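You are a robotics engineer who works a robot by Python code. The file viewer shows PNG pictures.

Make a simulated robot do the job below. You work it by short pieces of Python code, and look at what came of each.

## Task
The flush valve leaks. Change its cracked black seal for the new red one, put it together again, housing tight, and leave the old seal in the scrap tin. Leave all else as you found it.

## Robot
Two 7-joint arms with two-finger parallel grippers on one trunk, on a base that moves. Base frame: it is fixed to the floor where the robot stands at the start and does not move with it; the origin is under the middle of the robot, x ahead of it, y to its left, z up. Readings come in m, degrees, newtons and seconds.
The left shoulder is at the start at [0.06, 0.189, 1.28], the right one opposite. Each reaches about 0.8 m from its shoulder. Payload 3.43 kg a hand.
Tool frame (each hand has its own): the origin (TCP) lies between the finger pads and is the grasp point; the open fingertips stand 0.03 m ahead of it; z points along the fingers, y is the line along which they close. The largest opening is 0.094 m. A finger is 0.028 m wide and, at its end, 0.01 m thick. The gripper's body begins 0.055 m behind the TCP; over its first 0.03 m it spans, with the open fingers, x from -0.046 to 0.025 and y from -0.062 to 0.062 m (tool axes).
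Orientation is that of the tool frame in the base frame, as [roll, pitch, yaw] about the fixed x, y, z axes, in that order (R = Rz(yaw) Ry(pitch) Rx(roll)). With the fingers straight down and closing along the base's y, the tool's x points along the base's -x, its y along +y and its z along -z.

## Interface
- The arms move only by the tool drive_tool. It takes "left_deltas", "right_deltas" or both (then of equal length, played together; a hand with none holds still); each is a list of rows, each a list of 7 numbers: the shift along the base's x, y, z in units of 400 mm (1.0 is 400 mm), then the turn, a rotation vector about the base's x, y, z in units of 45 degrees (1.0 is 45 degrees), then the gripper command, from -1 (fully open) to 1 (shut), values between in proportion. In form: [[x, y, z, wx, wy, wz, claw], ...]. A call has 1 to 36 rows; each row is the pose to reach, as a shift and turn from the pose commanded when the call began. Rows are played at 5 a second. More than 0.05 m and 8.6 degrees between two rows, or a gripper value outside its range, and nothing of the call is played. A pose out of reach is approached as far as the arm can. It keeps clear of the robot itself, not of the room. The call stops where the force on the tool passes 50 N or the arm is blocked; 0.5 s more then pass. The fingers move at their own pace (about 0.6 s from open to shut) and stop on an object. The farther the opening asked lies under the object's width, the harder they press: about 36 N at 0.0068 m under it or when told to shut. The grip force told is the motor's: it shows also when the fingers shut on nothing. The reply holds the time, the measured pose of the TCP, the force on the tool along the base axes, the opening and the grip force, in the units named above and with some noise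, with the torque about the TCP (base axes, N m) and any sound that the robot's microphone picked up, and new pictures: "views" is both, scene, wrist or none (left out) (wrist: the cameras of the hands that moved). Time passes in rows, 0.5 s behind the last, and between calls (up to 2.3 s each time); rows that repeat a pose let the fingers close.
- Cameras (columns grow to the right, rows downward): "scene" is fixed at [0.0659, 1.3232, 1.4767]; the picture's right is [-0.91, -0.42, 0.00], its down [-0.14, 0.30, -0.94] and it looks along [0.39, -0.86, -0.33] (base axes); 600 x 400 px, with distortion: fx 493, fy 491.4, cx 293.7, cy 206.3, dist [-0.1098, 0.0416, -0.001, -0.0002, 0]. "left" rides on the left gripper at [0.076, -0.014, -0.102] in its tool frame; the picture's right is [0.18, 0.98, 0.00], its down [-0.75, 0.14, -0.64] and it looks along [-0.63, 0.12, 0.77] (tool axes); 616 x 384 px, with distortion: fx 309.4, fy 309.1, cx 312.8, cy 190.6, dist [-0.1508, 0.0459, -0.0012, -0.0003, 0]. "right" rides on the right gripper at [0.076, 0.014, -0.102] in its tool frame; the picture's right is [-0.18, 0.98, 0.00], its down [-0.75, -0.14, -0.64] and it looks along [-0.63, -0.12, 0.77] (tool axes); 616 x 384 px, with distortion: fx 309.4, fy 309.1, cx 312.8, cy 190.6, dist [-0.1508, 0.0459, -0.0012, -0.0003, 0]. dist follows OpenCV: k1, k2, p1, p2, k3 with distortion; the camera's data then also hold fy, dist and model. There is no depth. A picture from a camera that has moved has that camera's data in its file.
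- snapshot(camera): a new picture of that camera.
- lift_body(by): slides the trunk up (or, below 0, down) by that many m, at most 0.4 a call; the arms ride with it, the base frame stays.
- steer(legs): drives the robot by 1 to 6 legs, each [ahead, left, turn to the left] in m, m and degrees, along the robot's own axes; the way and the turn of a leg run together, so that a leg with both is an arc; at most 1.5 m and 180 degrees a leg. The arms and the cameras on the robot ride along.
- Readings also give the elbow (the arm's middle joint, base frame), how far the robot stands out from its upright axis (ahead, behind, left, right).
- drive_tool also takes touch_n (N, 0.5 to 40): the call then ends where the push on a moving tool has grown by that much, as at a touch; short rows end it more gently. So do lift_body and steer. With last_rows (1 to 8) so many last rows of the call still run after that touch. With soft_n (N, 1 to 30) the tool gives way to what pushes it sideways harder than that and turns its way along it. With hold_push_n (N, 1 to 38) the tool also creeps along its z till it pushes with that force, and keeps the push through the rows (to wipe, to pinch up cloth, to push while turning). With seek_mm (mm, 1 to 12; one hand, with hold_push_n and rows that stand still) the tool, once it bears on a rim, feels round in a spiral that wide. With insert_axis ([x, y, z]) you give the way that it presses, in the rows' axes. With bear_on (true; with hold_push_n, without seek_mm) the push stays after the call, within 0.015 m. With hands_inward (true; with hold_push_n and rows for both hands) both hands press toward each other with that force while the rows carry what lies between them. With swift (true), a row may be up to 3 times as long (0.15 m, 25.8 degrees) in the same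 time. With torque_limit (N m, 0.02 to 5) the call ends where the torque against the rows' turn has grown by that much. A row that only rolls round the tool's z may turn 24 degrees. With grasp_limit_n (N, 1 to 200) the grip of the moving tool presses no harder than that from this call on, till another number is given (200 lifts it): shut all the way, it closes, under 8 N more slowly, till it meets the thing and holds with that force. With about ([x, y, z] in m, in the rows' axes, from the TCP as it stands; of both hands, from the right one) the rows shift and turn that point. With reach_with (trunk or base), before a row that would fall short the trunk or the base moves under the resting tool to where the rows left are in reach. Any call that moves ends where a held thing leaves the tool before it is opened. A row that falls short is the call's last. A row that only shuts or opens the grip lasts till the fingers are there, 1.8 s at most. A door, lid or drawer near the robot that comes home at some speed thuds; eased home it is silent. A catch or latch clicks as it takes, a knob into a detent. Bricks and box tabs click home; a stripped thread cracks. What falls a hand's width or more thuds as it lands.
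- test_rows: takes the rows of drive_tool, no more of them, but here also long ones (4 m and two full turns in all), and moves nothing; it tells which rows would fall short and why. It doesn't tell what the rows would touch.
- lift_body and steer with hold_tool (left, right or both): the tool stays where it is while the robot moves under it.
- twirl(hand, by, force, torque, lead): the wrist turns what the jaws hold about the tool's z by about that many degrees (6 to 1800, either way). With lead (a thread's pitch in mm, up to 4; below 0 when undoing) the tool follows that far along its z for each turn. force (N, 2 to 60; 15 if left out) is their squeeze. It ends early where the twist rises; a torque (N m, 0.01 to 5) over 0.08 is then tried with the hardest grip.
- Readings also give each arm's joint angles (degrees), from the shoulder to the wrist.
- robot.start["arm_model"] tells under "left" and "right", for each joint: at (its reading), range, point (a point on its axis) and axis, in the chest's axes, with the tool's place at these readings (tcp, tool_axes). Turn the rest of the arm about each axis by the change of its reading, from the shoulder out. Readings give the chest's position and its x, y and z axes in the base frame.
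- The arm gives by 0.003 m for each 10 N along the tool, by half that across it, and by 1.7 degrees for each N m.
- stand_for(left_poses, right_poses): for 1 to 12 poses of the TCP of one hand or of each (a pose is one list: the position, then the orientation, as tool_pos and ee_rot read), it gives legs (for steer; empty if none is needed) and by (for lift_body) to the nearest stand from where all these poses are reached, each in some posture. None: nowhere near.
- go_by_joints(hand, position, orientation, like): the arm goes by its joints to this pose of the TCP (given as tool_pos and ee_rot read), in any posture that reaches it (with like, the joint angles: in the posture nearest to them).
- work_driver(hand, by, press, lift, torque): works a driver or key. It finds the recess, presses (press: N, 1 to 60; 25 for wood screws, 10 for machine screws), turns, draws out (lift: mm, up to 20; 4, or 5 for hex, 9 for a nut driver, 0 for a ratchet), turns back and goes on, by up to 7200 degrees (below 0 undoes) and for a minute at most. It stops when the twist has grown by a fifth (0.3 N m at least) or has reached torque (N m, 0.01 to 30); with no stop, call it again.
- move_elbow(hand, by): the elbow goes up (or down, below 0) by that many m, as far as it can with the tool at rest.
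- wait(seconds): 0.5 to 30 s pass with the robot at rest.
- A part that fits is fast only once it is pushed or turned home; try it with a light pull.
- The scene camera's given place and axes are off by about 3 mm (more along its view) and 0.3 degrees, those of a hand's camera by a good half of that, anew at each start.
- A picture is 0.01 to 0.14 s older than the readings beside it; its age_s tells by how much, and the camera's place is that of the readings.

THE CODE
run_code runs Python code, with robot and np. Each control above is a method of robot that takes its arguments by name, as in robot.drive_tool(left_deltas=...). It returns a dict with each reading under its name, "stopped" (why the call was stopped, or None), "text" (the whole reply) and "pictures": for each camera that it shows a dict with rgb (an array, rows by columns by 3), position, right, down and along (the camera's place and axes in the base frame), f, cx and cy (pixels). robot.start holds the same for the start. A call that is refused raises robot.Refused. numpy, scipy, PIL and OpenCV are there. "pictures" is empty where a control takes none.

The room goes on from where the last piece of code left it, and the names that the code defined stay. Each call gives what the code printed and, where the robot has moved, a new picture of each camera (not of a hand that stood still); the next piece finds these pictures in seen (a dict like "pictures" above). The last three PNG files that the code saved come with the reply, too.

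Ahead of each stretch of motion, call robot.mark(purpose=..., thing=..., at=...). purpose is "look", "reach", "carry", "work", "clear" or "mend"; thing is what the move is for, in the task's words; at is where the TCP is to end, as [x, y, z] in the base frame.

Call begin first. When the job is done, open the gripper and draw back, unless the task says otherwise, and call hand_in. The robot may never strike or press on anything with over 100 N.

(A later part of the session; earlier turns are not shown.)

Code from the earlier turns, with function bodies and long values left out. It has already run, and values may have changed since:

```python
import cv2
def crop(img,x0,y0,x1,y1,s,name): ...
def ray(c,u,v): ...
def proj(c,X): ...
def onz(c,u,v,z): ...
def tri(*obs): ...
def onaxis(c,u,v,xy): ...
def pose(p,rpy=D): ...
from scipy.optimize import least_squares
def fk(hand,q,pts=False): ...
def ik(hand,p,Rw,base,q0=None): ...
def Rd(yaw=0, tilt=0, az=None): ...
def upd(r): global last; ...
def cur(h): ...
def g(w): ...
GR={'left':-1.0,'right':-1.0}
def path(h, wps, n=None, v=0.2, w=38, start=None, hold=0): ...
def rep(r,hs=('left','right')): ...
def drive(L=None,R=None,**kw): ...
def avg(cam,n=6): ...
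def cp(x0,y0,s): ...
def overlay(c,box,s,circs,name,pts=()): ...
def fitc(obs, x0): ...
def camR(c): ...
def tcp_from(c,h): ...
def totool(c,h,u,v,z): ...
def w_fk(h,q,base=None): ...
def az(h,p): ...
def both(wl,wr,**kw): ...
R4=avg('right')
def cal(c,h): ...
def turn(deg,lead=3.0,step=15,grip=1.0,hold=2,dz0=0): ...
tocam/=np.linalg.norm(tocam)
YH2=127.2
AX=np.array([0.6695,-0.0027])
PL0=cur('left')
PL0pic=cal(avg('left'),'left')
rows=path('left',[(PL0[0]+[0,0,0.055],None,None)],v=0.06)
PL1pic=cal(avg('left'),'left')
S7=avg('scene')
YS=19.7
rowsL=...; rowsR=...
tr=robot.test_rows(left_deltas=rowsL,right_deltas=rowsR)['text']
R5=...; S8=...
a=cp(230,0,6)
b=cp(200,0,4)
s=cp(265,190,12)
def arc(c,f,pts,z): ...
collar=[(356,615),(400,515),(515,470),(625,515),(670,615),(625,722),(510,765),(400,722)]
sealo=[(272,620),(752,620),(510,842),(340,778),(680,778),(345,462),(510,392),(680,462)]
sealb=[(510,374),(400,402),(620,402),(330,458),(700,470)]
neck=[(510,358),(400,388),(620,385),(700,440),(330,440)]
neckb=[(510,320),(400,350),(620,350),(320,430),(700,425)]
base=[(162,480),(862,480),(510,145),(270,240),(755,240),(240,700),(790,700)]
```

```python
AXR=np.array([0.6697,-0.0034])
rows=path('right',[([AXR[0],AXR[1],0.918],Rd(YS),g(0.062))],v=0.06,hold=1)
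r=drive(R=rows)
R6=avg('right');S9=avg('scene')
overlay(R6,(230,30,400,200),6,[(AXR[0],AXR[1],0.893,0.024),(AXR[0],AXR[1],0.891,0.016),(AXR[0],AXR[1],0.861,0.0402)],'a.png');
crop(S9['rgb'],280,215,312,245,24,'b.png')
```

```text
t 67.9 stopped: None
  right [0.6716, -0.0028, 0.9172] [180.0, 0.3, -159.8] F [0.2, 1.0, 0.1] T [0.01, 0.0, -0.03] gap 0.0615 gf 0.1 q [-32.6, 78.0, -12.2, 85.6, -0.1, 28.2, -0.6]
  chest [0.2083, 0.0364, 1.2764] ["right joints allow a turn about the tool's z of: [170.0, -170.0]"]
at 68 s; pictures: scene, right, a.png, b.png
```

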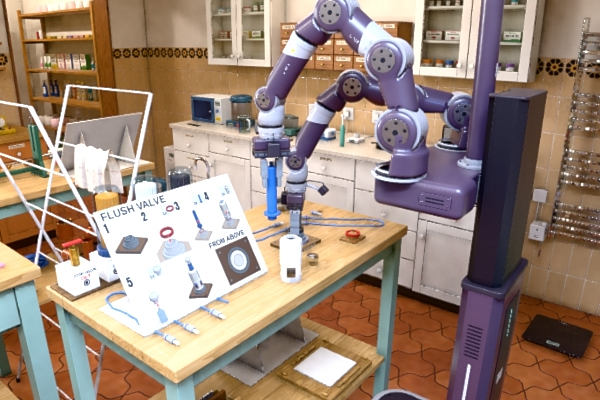

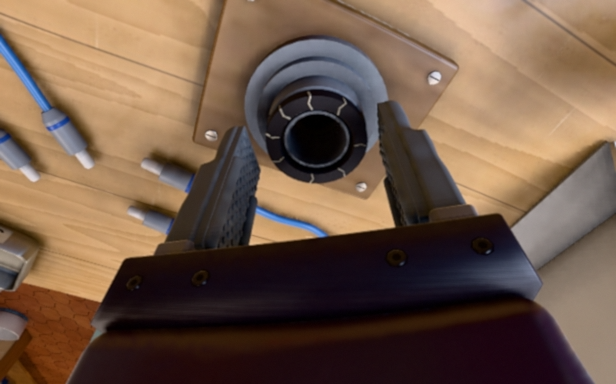

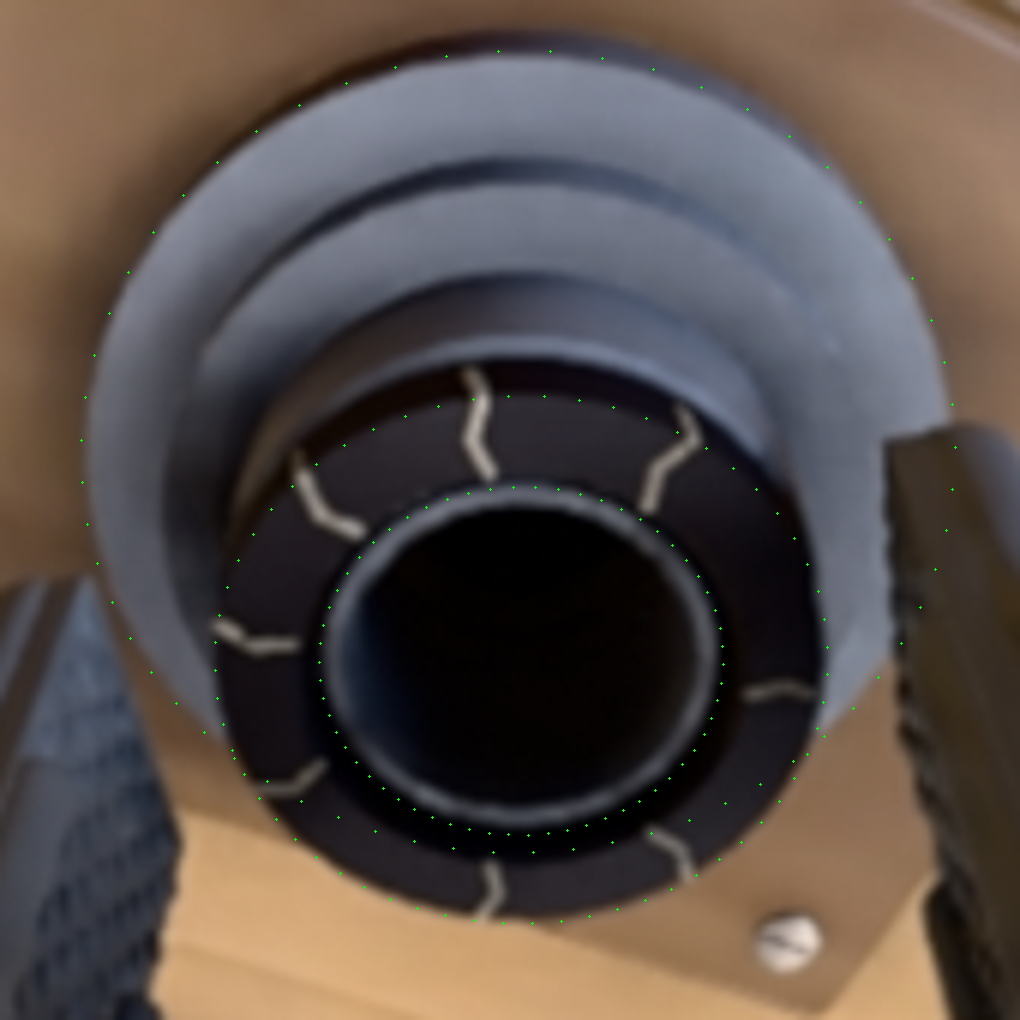

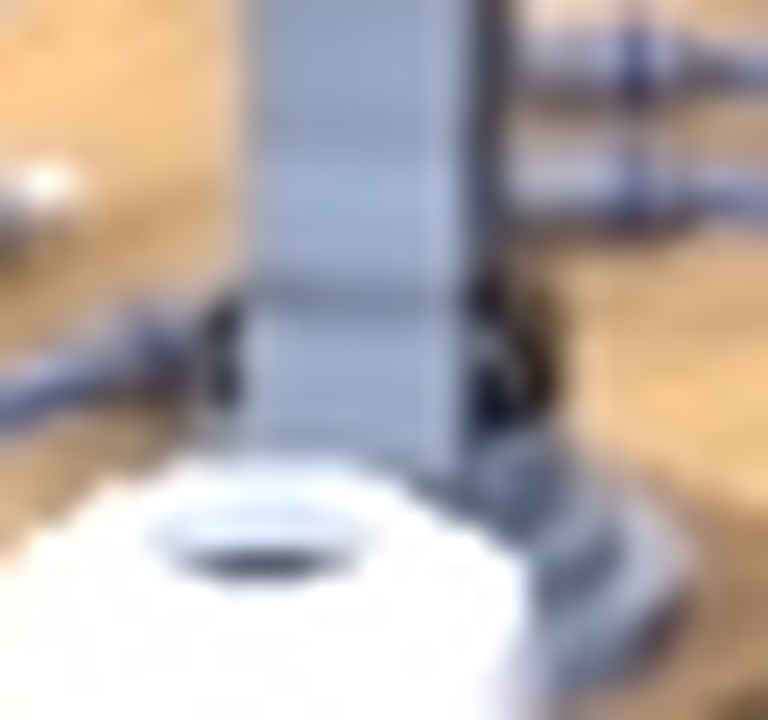

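```python
r=drive(R=[[0,0,0,0,0,0,1.0]]*2)
OS0=cur('right');R7=avg('right')
overlay(R7,(230,30,400,200),6,[(AXR[0],AXR[1],0.893,0.024),(AXR[0],AXR[1],0.889,0.016)],'a.png');
```

```text
t 69.1 stopped: None
  right [0.671, -0.003, 0.9164] [-180.0, 0.0, -159.9] F [-0.8, -1.0, 0.2] T [0.02, 0.0, -0.01] gap 0.0467 gf 35.9 q [-32.6, 78.0, -12.2, 85.4, 0.0, 28.6, -0.6]
  chest [0.2082, 0.0364, 1.2764] ["right joints allow a turn about the tool's z of: [170.0, -170.0]"]
at 69 s; pictures: scene, right, a.png
```

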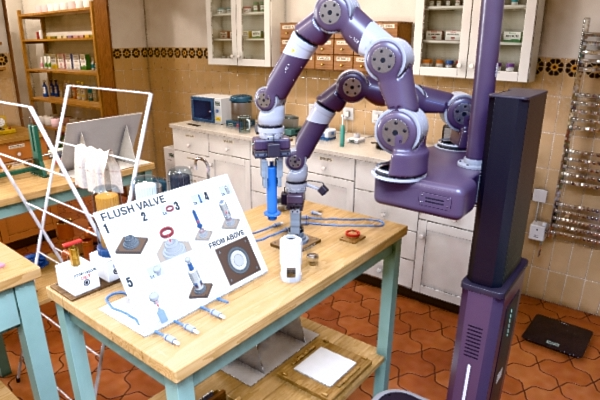

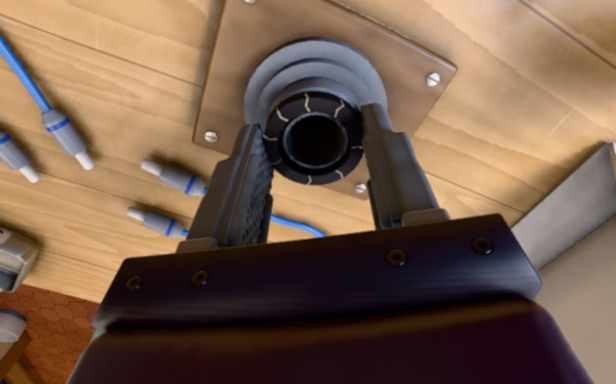

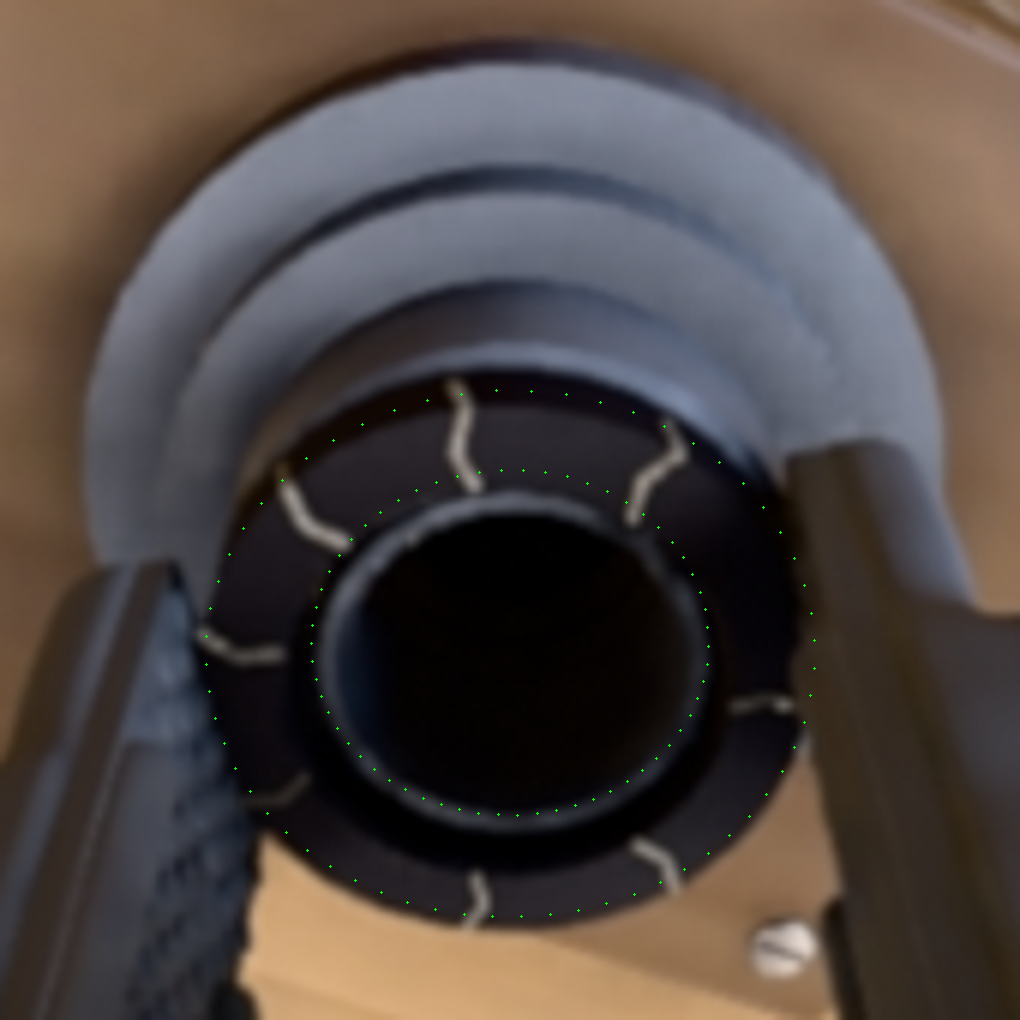

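```python
robot.mark(purpose='carry',thing='cracked black seal',at=[0.845,-0.315,0.883])
p,R=cur('right')
r=drive(R=path('right',[(p+[0,0,0.03],None,None)],v=0.05))
OS1=cur('right');R8=avg('right')
crop(R8['rgb'],230,30,400,200,5,'a.png')
TIN=np.array([0.855,-0.3176])
RTIN=Rd(-13.7,27)
ptin=np.array([TIN[0],TIN[1],0.859])-0.027*RTIN[:,2]
rows=path('right',[([0.70,-0.06,0.975],Rd(12,5),None),([0.80,-0.25,0.965],Rd(-8.5,22),None),(ptin+[-0.003,0,0.045],RTIN,None)],v=0.17)
print(len(rows),robot.test_rows(right_deltas=rows)['text'],ptin)
```

```text
t 70.3 stopped: None
  right [0.6718, -0.0043, 0.9478] [-180.0, 0.0, -159.9] F [0.1, -0.6, 0.0] T [-0.05, 0.0, 0.07] gap 0.0467 gf 35.7 q [-32.5, 73.5, -12.4, 88.3, 0.0, 30.4, -0.8]
  chest [0.2083, 0.0364, 1.2764] ["right joints allow a turn about the tool's z of: [170.0, -170.0]"]
12 every row is in reach [ 0.8431 -0.3147  0.8831]
at 70 s; pictures: scene, right, a.png
```

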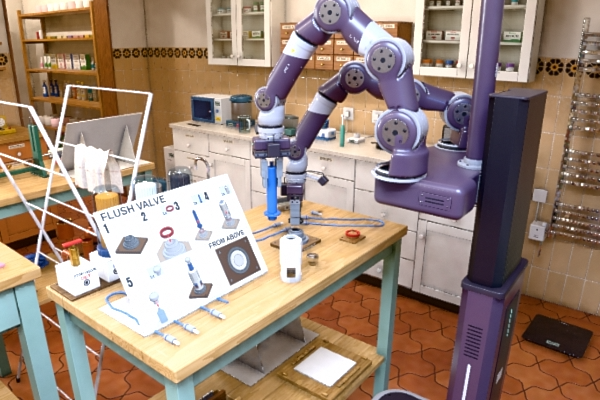

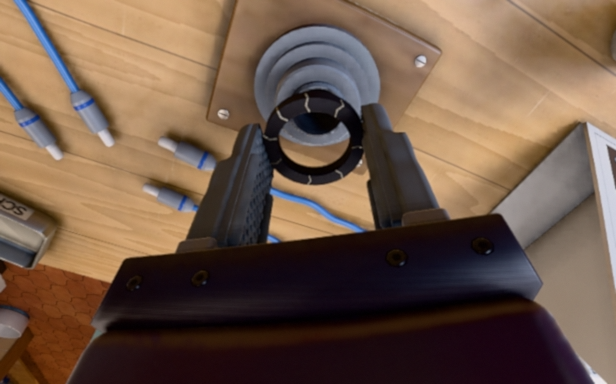

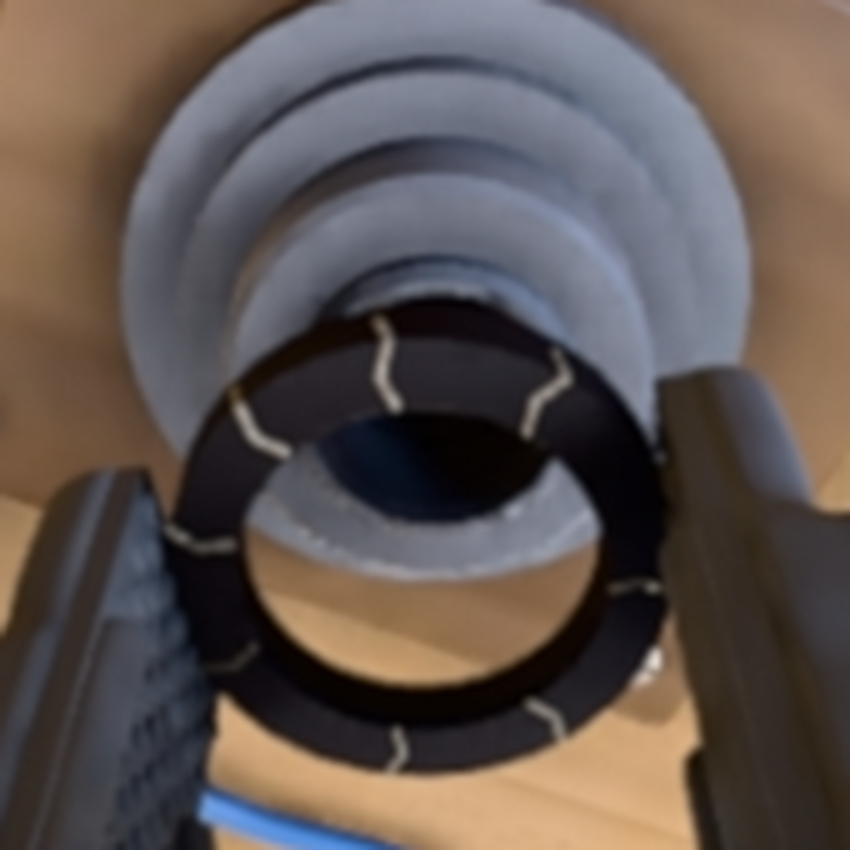

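```python
r=drive(R=rows)
R9=avg('right');S10=avg('scene')
cor=[[0.7895,-0.3378,0.865],[0.8485,-0.2483,0.865],[0.9226,-0.2993,0.865],[0.8608,-0.3849,0.865]]
overlay(R9,(180,0,460,230),4,[(TIN[0],TIN[1],0.841,0.024)],'a.png',pts=cor);
overlay(S10,(250,150,340,230),10,[],'b.png',pts=cor);
```

```text
t 73.3 stopped: None
  right [0.8404, -0.315, 0.9257] [179.9, 27.1, 166.1] F [0.1, 0.4, 0.0] T [-0.05, -0.01, 0.01] gap 0.0467 gf 36.3 q [0.8, 92.0, -13.9, 55.2, 0.5, 19.5, -0.5]
  chest [0.208, 0.0333, 1.2765] ["right joints allow a turn about the tool's z of: [170.0, -170.0]"]
at 73 s; pictures: scene, right, a.png, b.png
```

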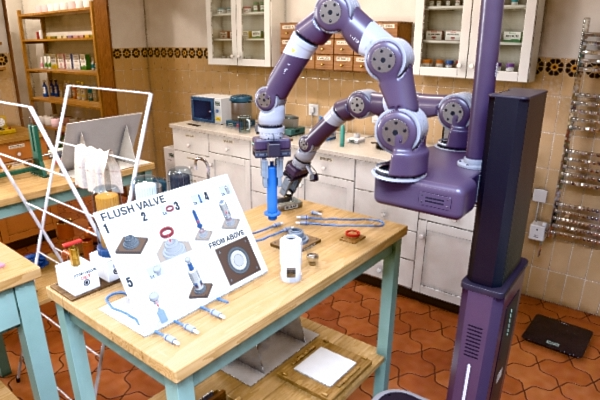

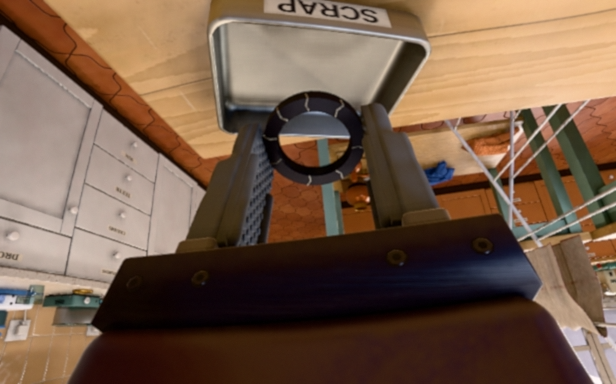

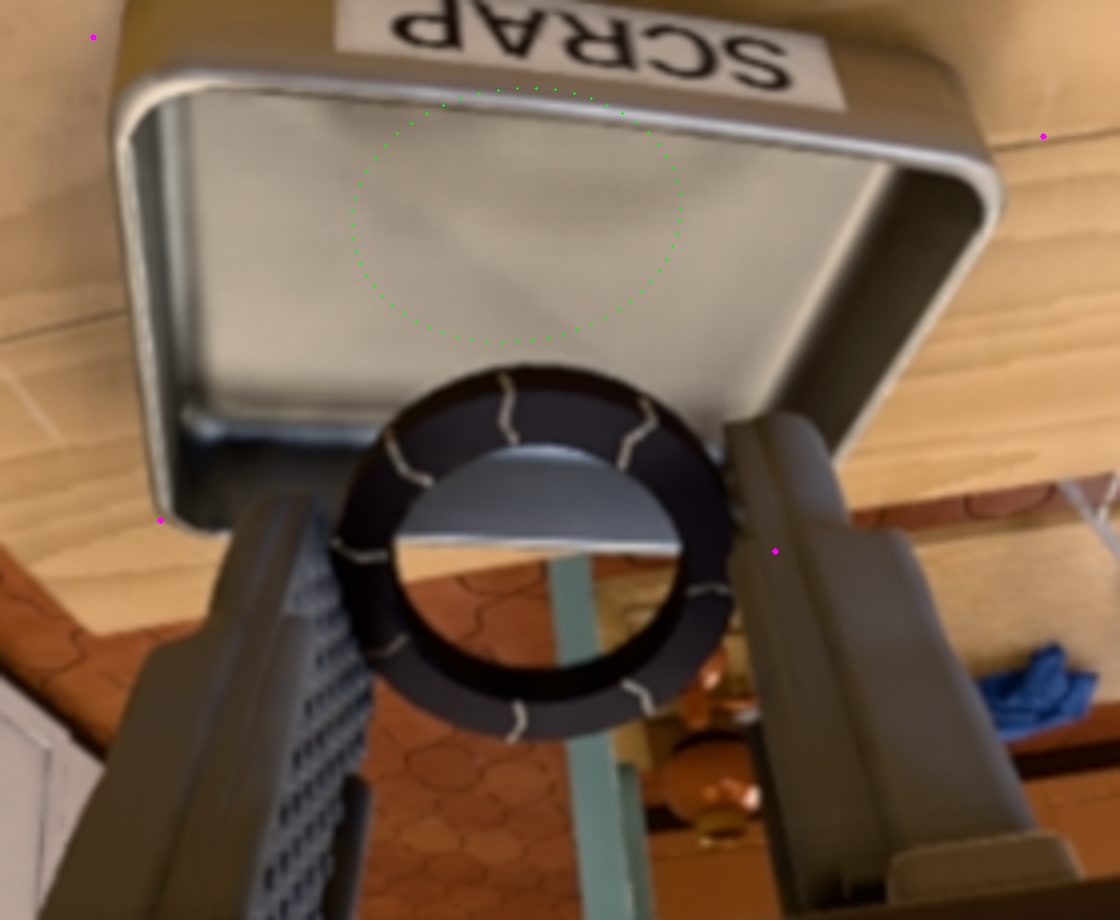

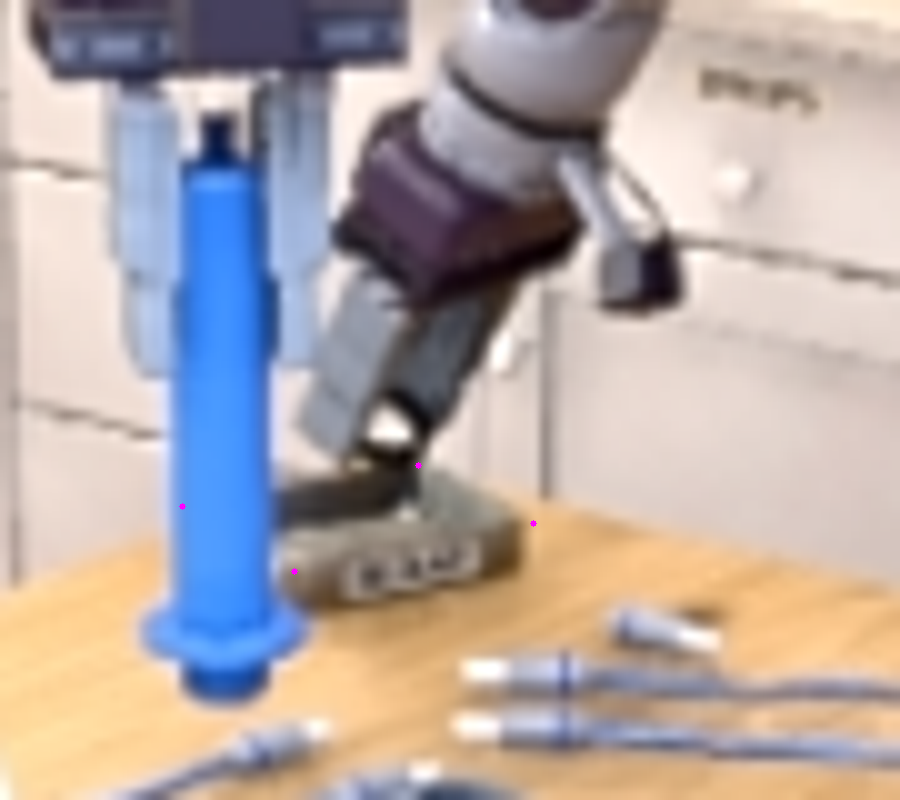

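```python
ptin2=ptin+[0.003,-0.001,0]
rows=path('right',[(ptin2,RTIN,None)],v=0.06)
rows+=[rows[-1][:6]+[g(0.06)]]*2
r=drive(R=rows)
crop(avg('right')['rgb'],180,0,460,230,4,'a.png')
def redmask(c):
    im=c['rgb'].astype(float);return (im[...,0]-1.0*im[...,1])/(im[...,0]+im[...,1]+1)
def red_edges(c,box,thr=0.42):
    x0,y0,x1,y1=box;s=8
    m=cv2.resize(redmask(c)[y0:y1,x0:x1],None,fx=s,fy=s,interpolation=cv2.INTER_CUBIC)
    cs,hi=cv2.findContours((m>thr).astype(np.uint8),cv2.RETR_CCOMP,cv2.CHAIN_APPROX_NONE)
    cs=sorted(cs,key=cv2.contourArea,reverse=True)
    return [k[::12,0]/s+[x0-.5+.5/s,y0-.5+.5/s] for k in cs[:2]]
e4=red_edges(R4,(305,15,385,95));eL=red_edges(PL1pic,(465,55,530,120))
idf=lambda u,v:(u,v)
for z in (0.858,0.862,0.866,0.870):
    print(z,arc(R4,idf,e4[0],z),arc(PL1pic,idf,eL[0],z))
```

```text
t 75.6 stopped: None
  right [0.846, -0.3152, 0.8839] [179.4, 27.2, 165.8] F [0.7, 0.7, -0.1] T [-0.01, 0.05, 0.02] gap 0.0598 gf 0.1 q [0.7, 103.3, -14.3, 39.4, 0.9, 24.3, -0.7]
  chest [0.2079, 0.0333, 1.2765] ["right joints allow a turn about the tool's z of: [170.0, -170.0]"]
0.858 (array([ 0.5189, -0.1209,  0.0248]), np.float64(0.0009)) (array([ 0.5165, -0.1192,  0.0259]), np.float64(0.0017))
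0.862 (array([ 0.5177, -0.1211,  0.0244]), np.float64(0.0009)) (array([ 0.5193, -0.1183,  0.0256]), np.float64(0.0017))
0.866 (array([ 0.5165, -0.1213,  0.024 ]), np.float64(0.0009)) (array([ 0.5221, -0.1173,  0.0253]), np.float64(0.0016))
0.87 (array([ 0.5154, -0.1215,  0.0237]), np.float64(0.0009)) (array([ 0.5249, -0.1164,  0.0249]), np.float64(0.0016))
at 76 s; pictures: scene, right, a.png
```

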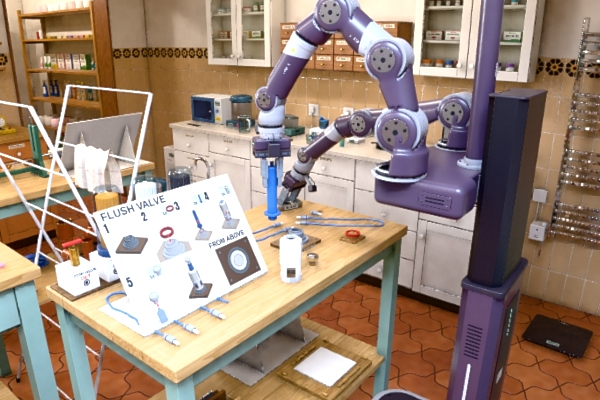

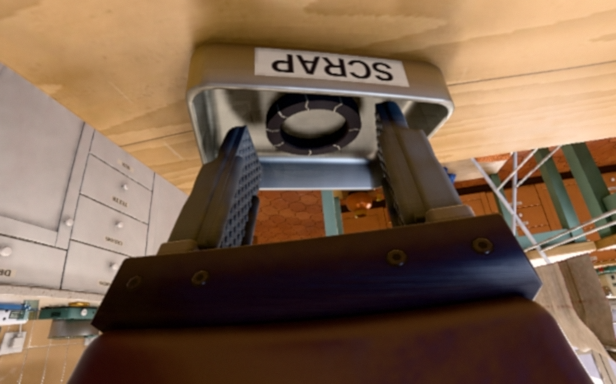

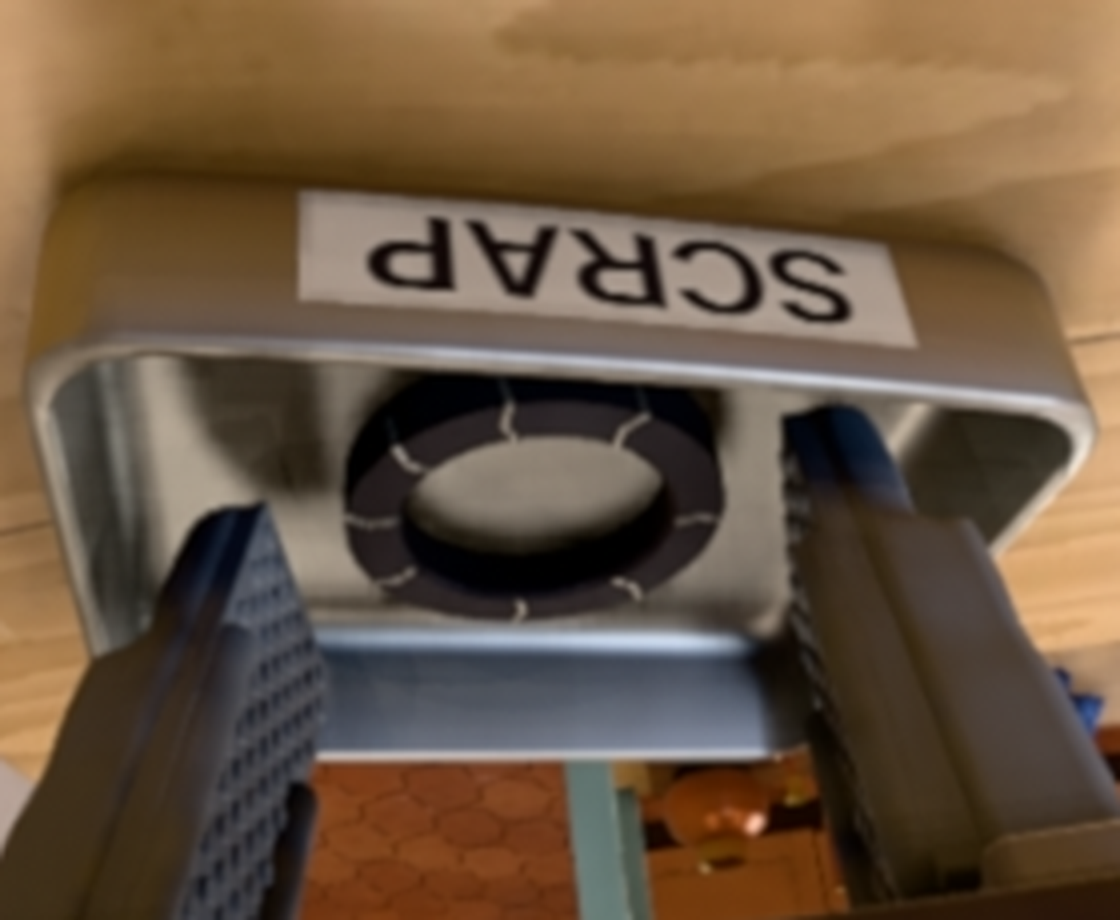

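```python
NS=np.array([0.518,-0.121]);YN=az('right',NS);print(YN)
p,R=cur('right')
m=np.array([0.70,-0.235,0.975])
rows=path('right',[(p+[-0.008,0.002,0.045],None,None),(m,Rd(az('right',m),12),g(0.066)),([NS[0]+0.012,NS[1]-0.007,0.955],Rd(YN),None),([NS[0],NS[1],0.925],Rd(YN),None)],v=0.18)
tr=robot.test_rows(right_deltas=rows)['text'];print(len(rows),tr)
if 'every row' in tr:
    robot.mark(purpose='reach',thing='new red seal',at=[NS[0],NS[1],0.888])
    r=drive(R=rows)
    R10=avg('right');S11=avg('scene')
    overlay(R10,(230,20,400,190),6,[(NS[0],NS[1],0.865,0.024),(NS[0],NS[1],0.857,0.024)],'a.png');
    overlay(S11,(335,210,370,250),22,[(NS[0],NS[1],0.868,0.024),(NS[0],NS[1],0.860,0.024)],'b.png');
```

```text
8.022707620504738
14 every row is in reach
t 79.8 stopped: None
  right [0.5174, -0.1201, 0.9257] [-179.9, 0.0, -171.5] F [-1.0, 1.1, 0.5] T [0.0, -0.02, 0.0] gap 0.0655 gf 0.0 q [-21.4, 51.2, 16.9, 116.3, 1.5, -4.4, -1.7]
  chest [0.2072, 0.0351, 1.277] ["right joints allow a turn about the tool's z of: [330.0, -170.0]"]
at 80 s; pictures: scene, right, a.png, b.png
```

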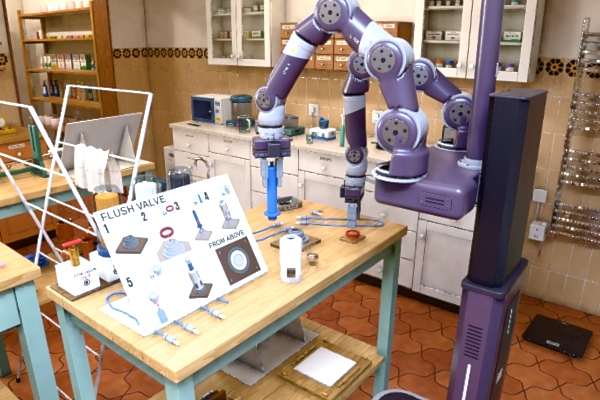

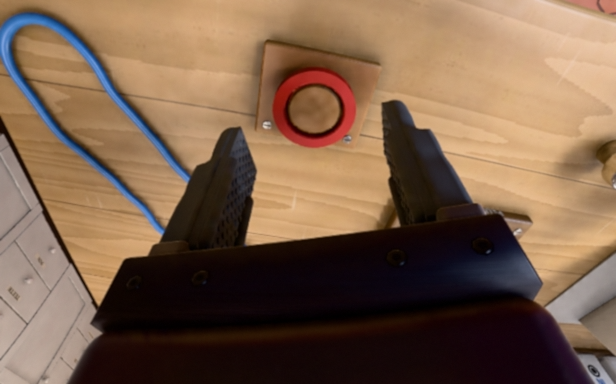

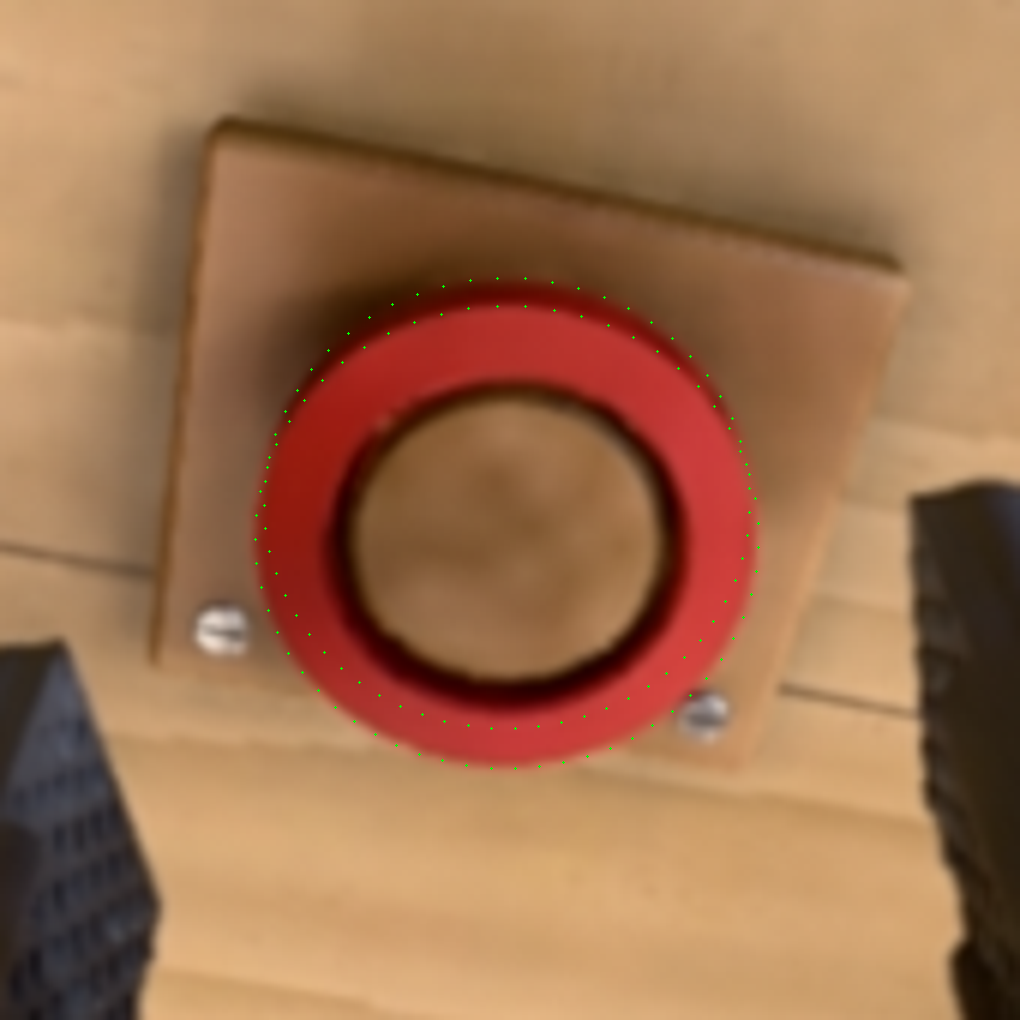

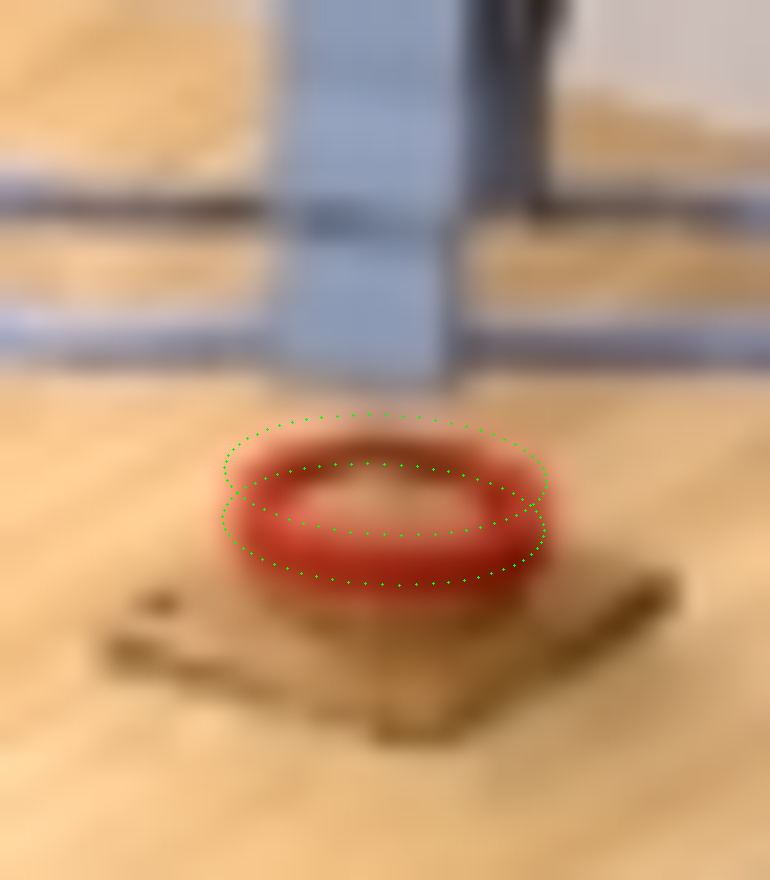

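```python
rows=path('right',[([NS[0],NS[1],0.8903],Rd(YN),g(0.062))],v=0.05,hold=1)
r=drive(R=rows)
p,R=cur('right')
dz=0.8897-p[2]
print('dz',dz)
if abs(dz)<0.0012:
    r=drive(R=[[0,0,0,0,0,0,1.0]]*2)
R11=avg('right')
overlay(R11,(230,30,400,200),6,[(NS[0],NS[1],0.865,0.024)],'a.png');
```

```text
t 81.4 stopped: None
  right [0.5186, -0.1215, 0.8886] [179.9, -0.3, -171.9] F [0.1, 0.5, -0.3] T [0.01, 0.01, 0.0] gap 0.0619 gf 0.0 q [-21.1, 57.6, 18.2, 111.0, 0.4, -6.6, -0.5]
  chest [0.2073, 0.0351, 1.277] ["right joints allow a turn about the tool's z of: [170.0, -170.0]"]
dz 0.001100000000000101
t 82.2 stopped: None
  right [0.5188, -0.1216, 0.8886] [179.9, -0.2, -171.9] F [-0.5, 0.9, 0.1] T [-0.01, 0.04, -0.02] gap 0.0478 gf 35.6 q [-21.0, 57.5, 18.3, 111.0, -0.2, -6.8, 0.0]
  chest [0.2073, 0.0351, 1.277] ["right joints allow a turn about the tool's z of: [170.0, -170.0]"]
at 82 s; pictures: scene, right, a.png
```

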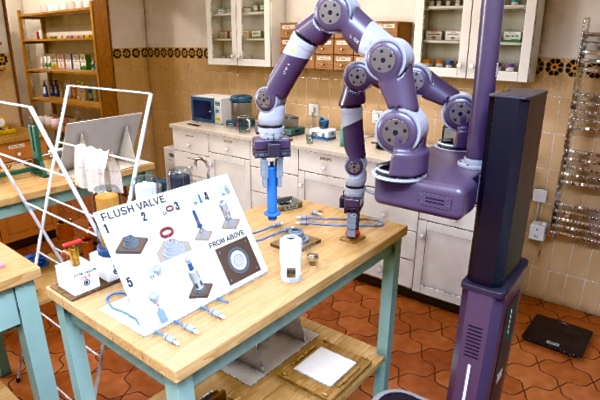

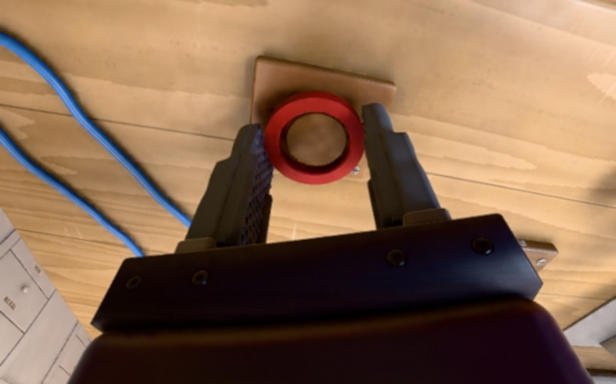

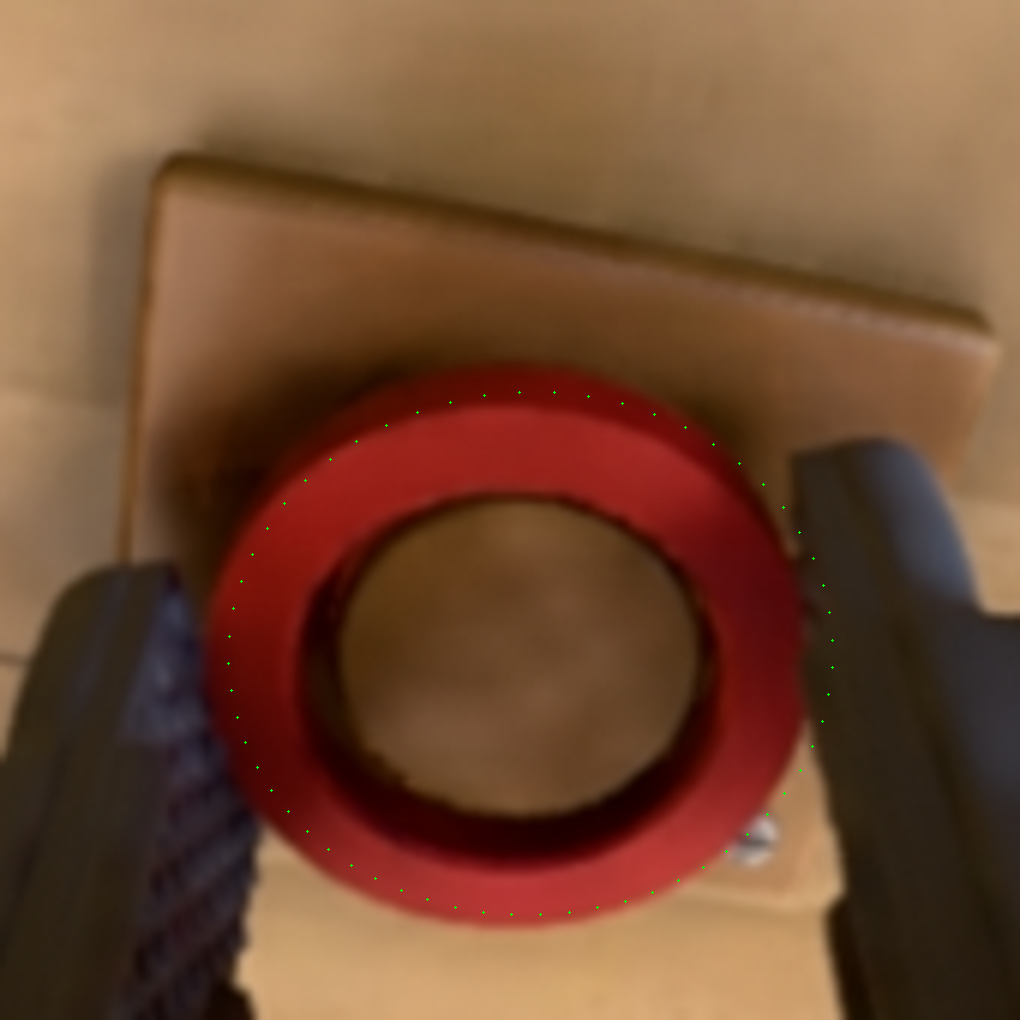

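```python
robot.mark(purpose='carry',thing='new red seal',at=[0.671,-0.003,0.9164])
p,R=cur('right')
m=np.array([0.60,-0.06,0.955])
rows=path('right',[(p+[0,0,0.025],None,None),(m,Rd(az('right',m)),None),([0.665,-0.007,0.948],Rd(YS),None),([0.6705,-0.003,0.928],Rd(YS),None)],v=0.1,hold=1)
tr=robot.test_rows(right_deltas=rows)['text'];print(len(rows),tr)
r=drive(R=rows)
R12=avg('right')
overlay(R12,(230,30,400,200),6,[(AXR[0],AXR[1],0.891,0.016),(AXR[0],AXR[1],0.861,0.0402),(AXR[0],AXR[1],0.885,0.025)],'a.png');
```

```text
15 every row is in reach
t 86.4 stopped: None
  right [0.6696, -0.0033, 0.9284] [-179.7, 0.2, -160.8] F [0.1, -0.5, 0.6] T [0.0, 0.02, 0.04] gap 0.0478 gf 35.9 q [-32.8, 68.7, 2.6, 79.0, -0.7, 29.4, 1.0]
  chest [0.2076, 0.0356, 1.277] ["right joints allow a turn about the tool's z of: [170.0, -170.0]"]
at 86 s; pictures: scene, right, a.png
```

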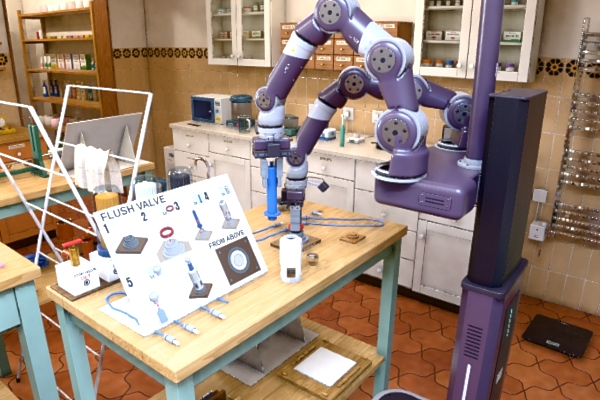

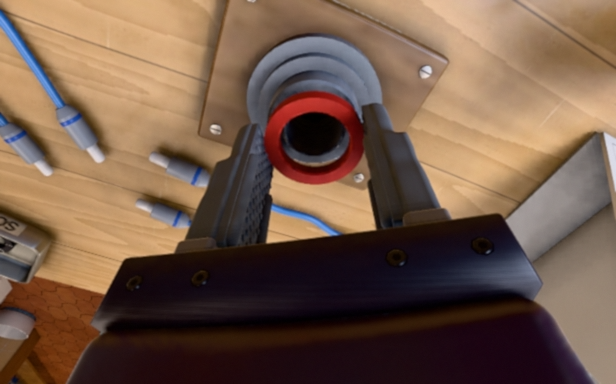

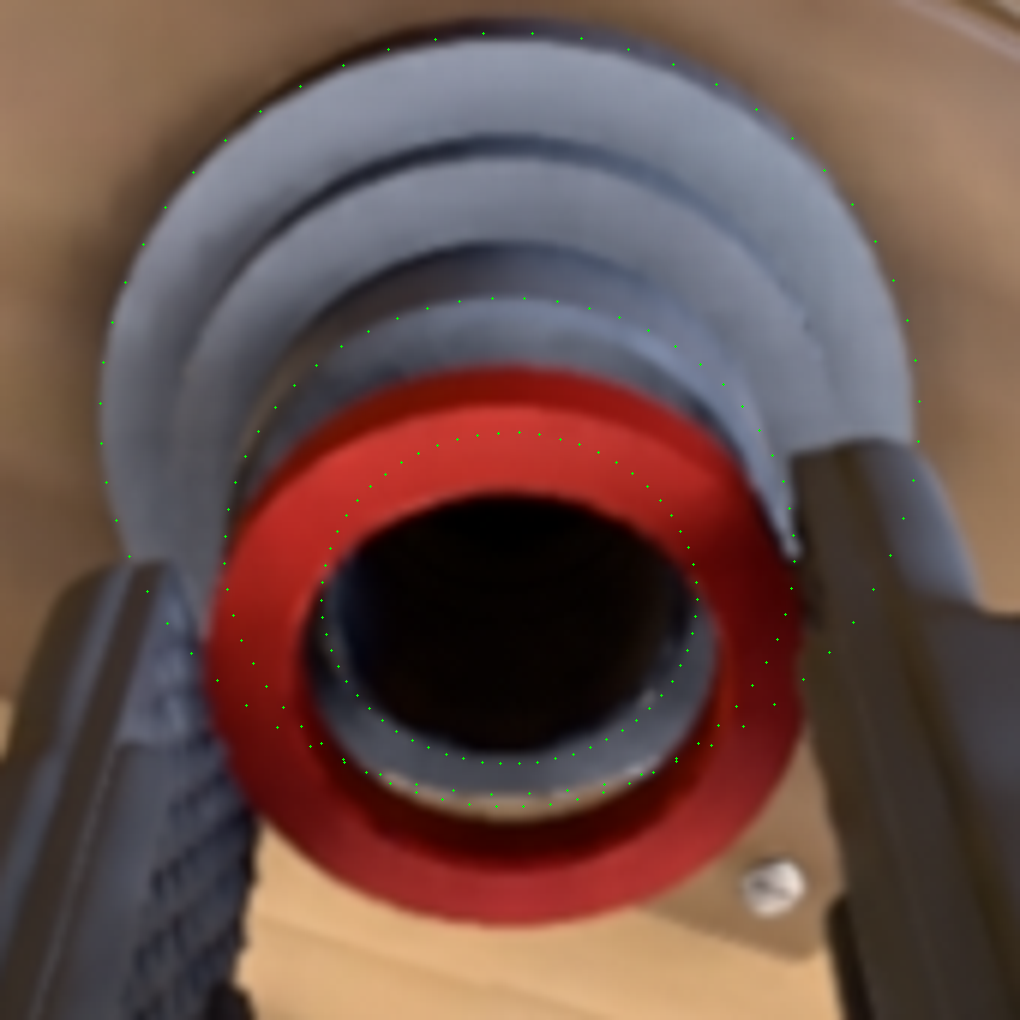

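```python
a=cp(230,30,6)
ring=[(510,403),(510,927),(206,665),(804,640),(300,840),(720,845),(300,487),(720,480)]
inner=[(298,660),(720,650),(510,490),(510,868),(360,540),(660,540),(360,808),(660,808)]
for z in (0.9035,0.905,0.9065): print(z,arc(R12,a,ring,z),arc(R12,a,inner,z))
print('base',arc(R12,a,[(102,400),(914,400),(510,38),(220,150),(800,150),(130,555)],0.861))
print('neck',arc(R12,a,[(510,297),(340,345),(680,345),(240,490),(785,500),(510,796),(400,775),(630,775)],0.885))
print('R7 base',arc(R7,a,[(84,450),(942,440),(510,63),(200,190),(820,190)],0.861),'R7 collar',arc(R7,a,[(318,660),(708,660),(512,493),(512,830),(375,545),(650,545),(375,780),(650,780)],0.891))
```

```text
0.9035 (array([ 0.6701, -0.0033,  0.0239]), np.float64(0.0006)) (array([ 0.6702, -0.0033,  0.0173]), np.float64(0.0006))
0.905 (array([ 0.6692, -0.0034,  0.0236]), np.float64(0.0006)) (array([ 0.6692, -0.0034,  0.0171]), np.float64(0.0006))
0.9065 (array([ 0.6682, -0.0036,  0.0233]), np.float64(0.0006)) (array([ 0.6683, -0.0035,  0.0169]), np.float64(0.0006))
base (array([ 0.6699, -0.0035,  0.0399]), np.float64(0.0001))
neck (array([ 0.669 , -0.0033,  0.0245]), np.float64(0.0002))
R7 base (array([ 0.6705, -0.0029,  0.0398]), np.float64(0.0003)) R7 collar (array([ 0.6703, -0.0031,  0.0155]), np.float64(0.0001))
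at 86 s; pictures: none, as the robot has not moved
```

```python
robot.mark(purpose='work',thing='new red seal',at=[0.670,-0.003,0.9164])
rows=[[0,0,-z/0.4,0,0,0,1.0] for z in (0.003,0.006,0.0085,0.0105,0.012,0.0135,0.015,0.0165,0.0165,0.0165)]
r=drive(R=rows,touch_n=9)
R13=avg('right')
overlay(R13,(230,30,400,200),6,[(AXR[0],AXR[1],0.891,0.016),(AXR[0],AXR[1],0.861,0.0402),(AXR[0],AXR[1],0.893,0.024)],'a.png');
```

```text
t 88.8 stopped: stopped in row 9 (right hand): the force on the tool changed by as much as was asked; the commanded pose now lies on the row's line, as far along as the tool got
  right [0.6711, -0.0024, 0.9177] [-179.2, 0.0, -160.8] F [-0.4, -1.2, -0.1] T [-0.03, -0.01, 0.01] gap 0.0478 gf 36.2 q [-33.1, 70.5, 2.7, 77.3, -1.6, 29.3, 2.1]
  chest [0.2075, 0.0354, 1.2769] ["right joints allow a turn about the tool's z of: [170.0, -170.0]", "stopped in row 9 (right hand): the force on the tool changed by as much as was asked; the commanded pose now lies on the row's line, as far along as the tool got"]
at 89 s; pictures: scene, right, a.png
```

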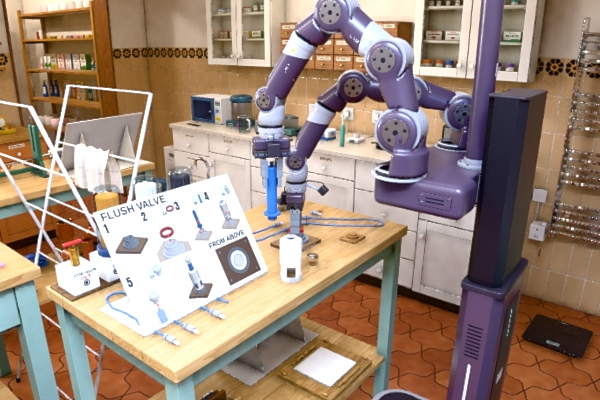

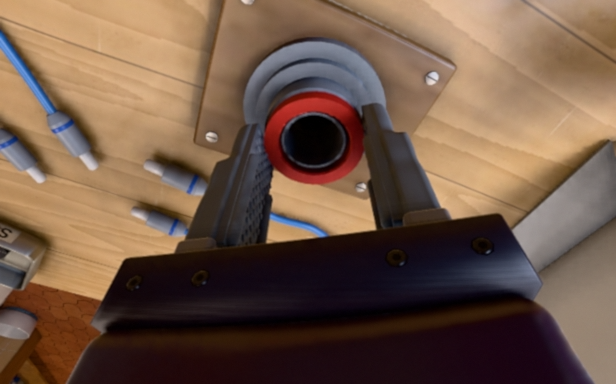

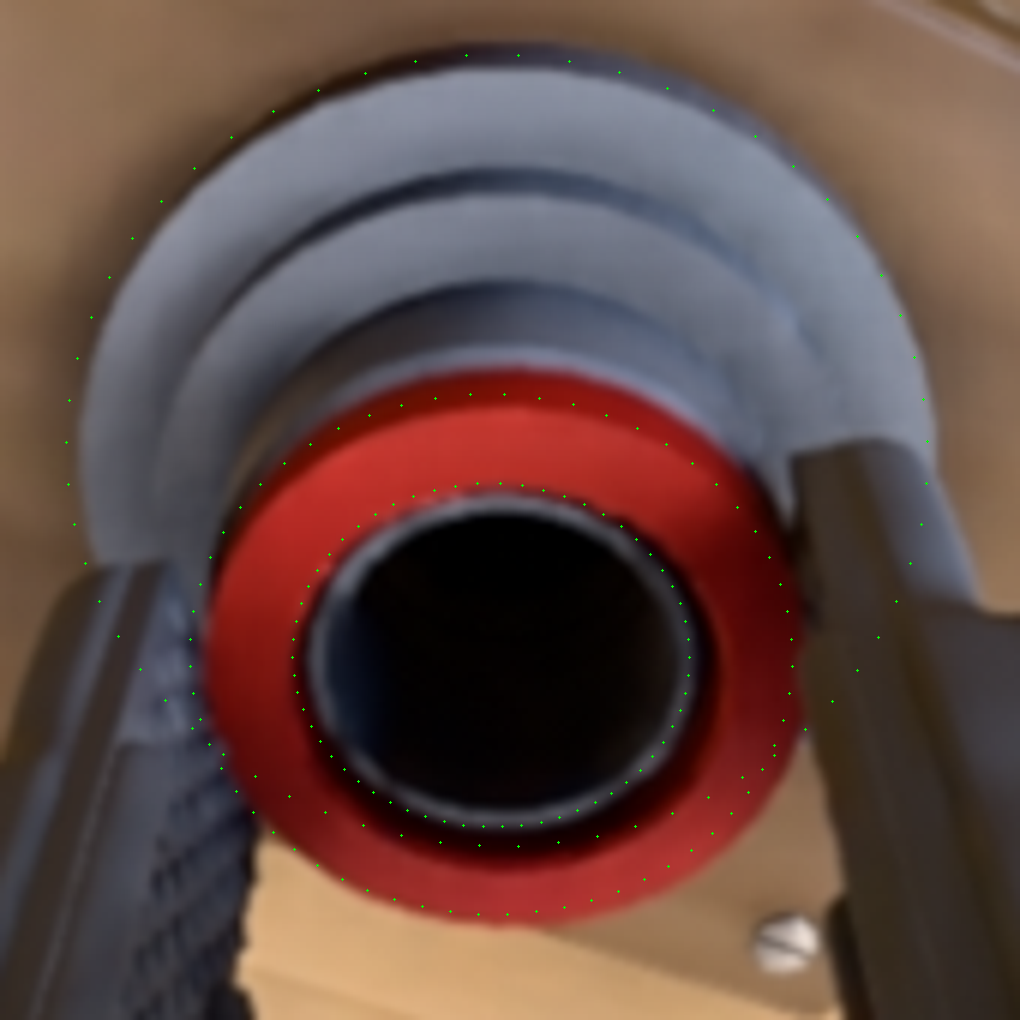

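```python
robot.mark(purpose='clear',thing='new red seal',at=[0.6705,-0.003,0.96])
p,R=cur('right')
rows0=[[0,0,0,0,0,0,g(0.064)]]
GR['right']=g(0.064)
r=drive(R=rows0+path('right',[(p+[0,0,0.042],None,None)],v=0.09))
R14=avg('right')
overlay(R14,(230,0,400,170),6,[(AXR[0],AXR[1],0.893,0.024)],'a.png');
```

```text
t 90.2 stopped: None
  right [0.6725, -0.0024, 0.9588] [-179.2, 0.0, -160.8] F [0.8, 0.2, 0.2] T [0.0, -0.03, -0.01] gap 0.0643 gf 0.0 q [-33.0, 64.5, 2.4, 81.0, -1.5, 32.0, 1.9]
  chest [0.2076, 0.0355, 1.277] ["right joints allow a turn about the tool's z of: [170.0, -170.0]"]
at 90 s; pictures: scene, right, a.png
```

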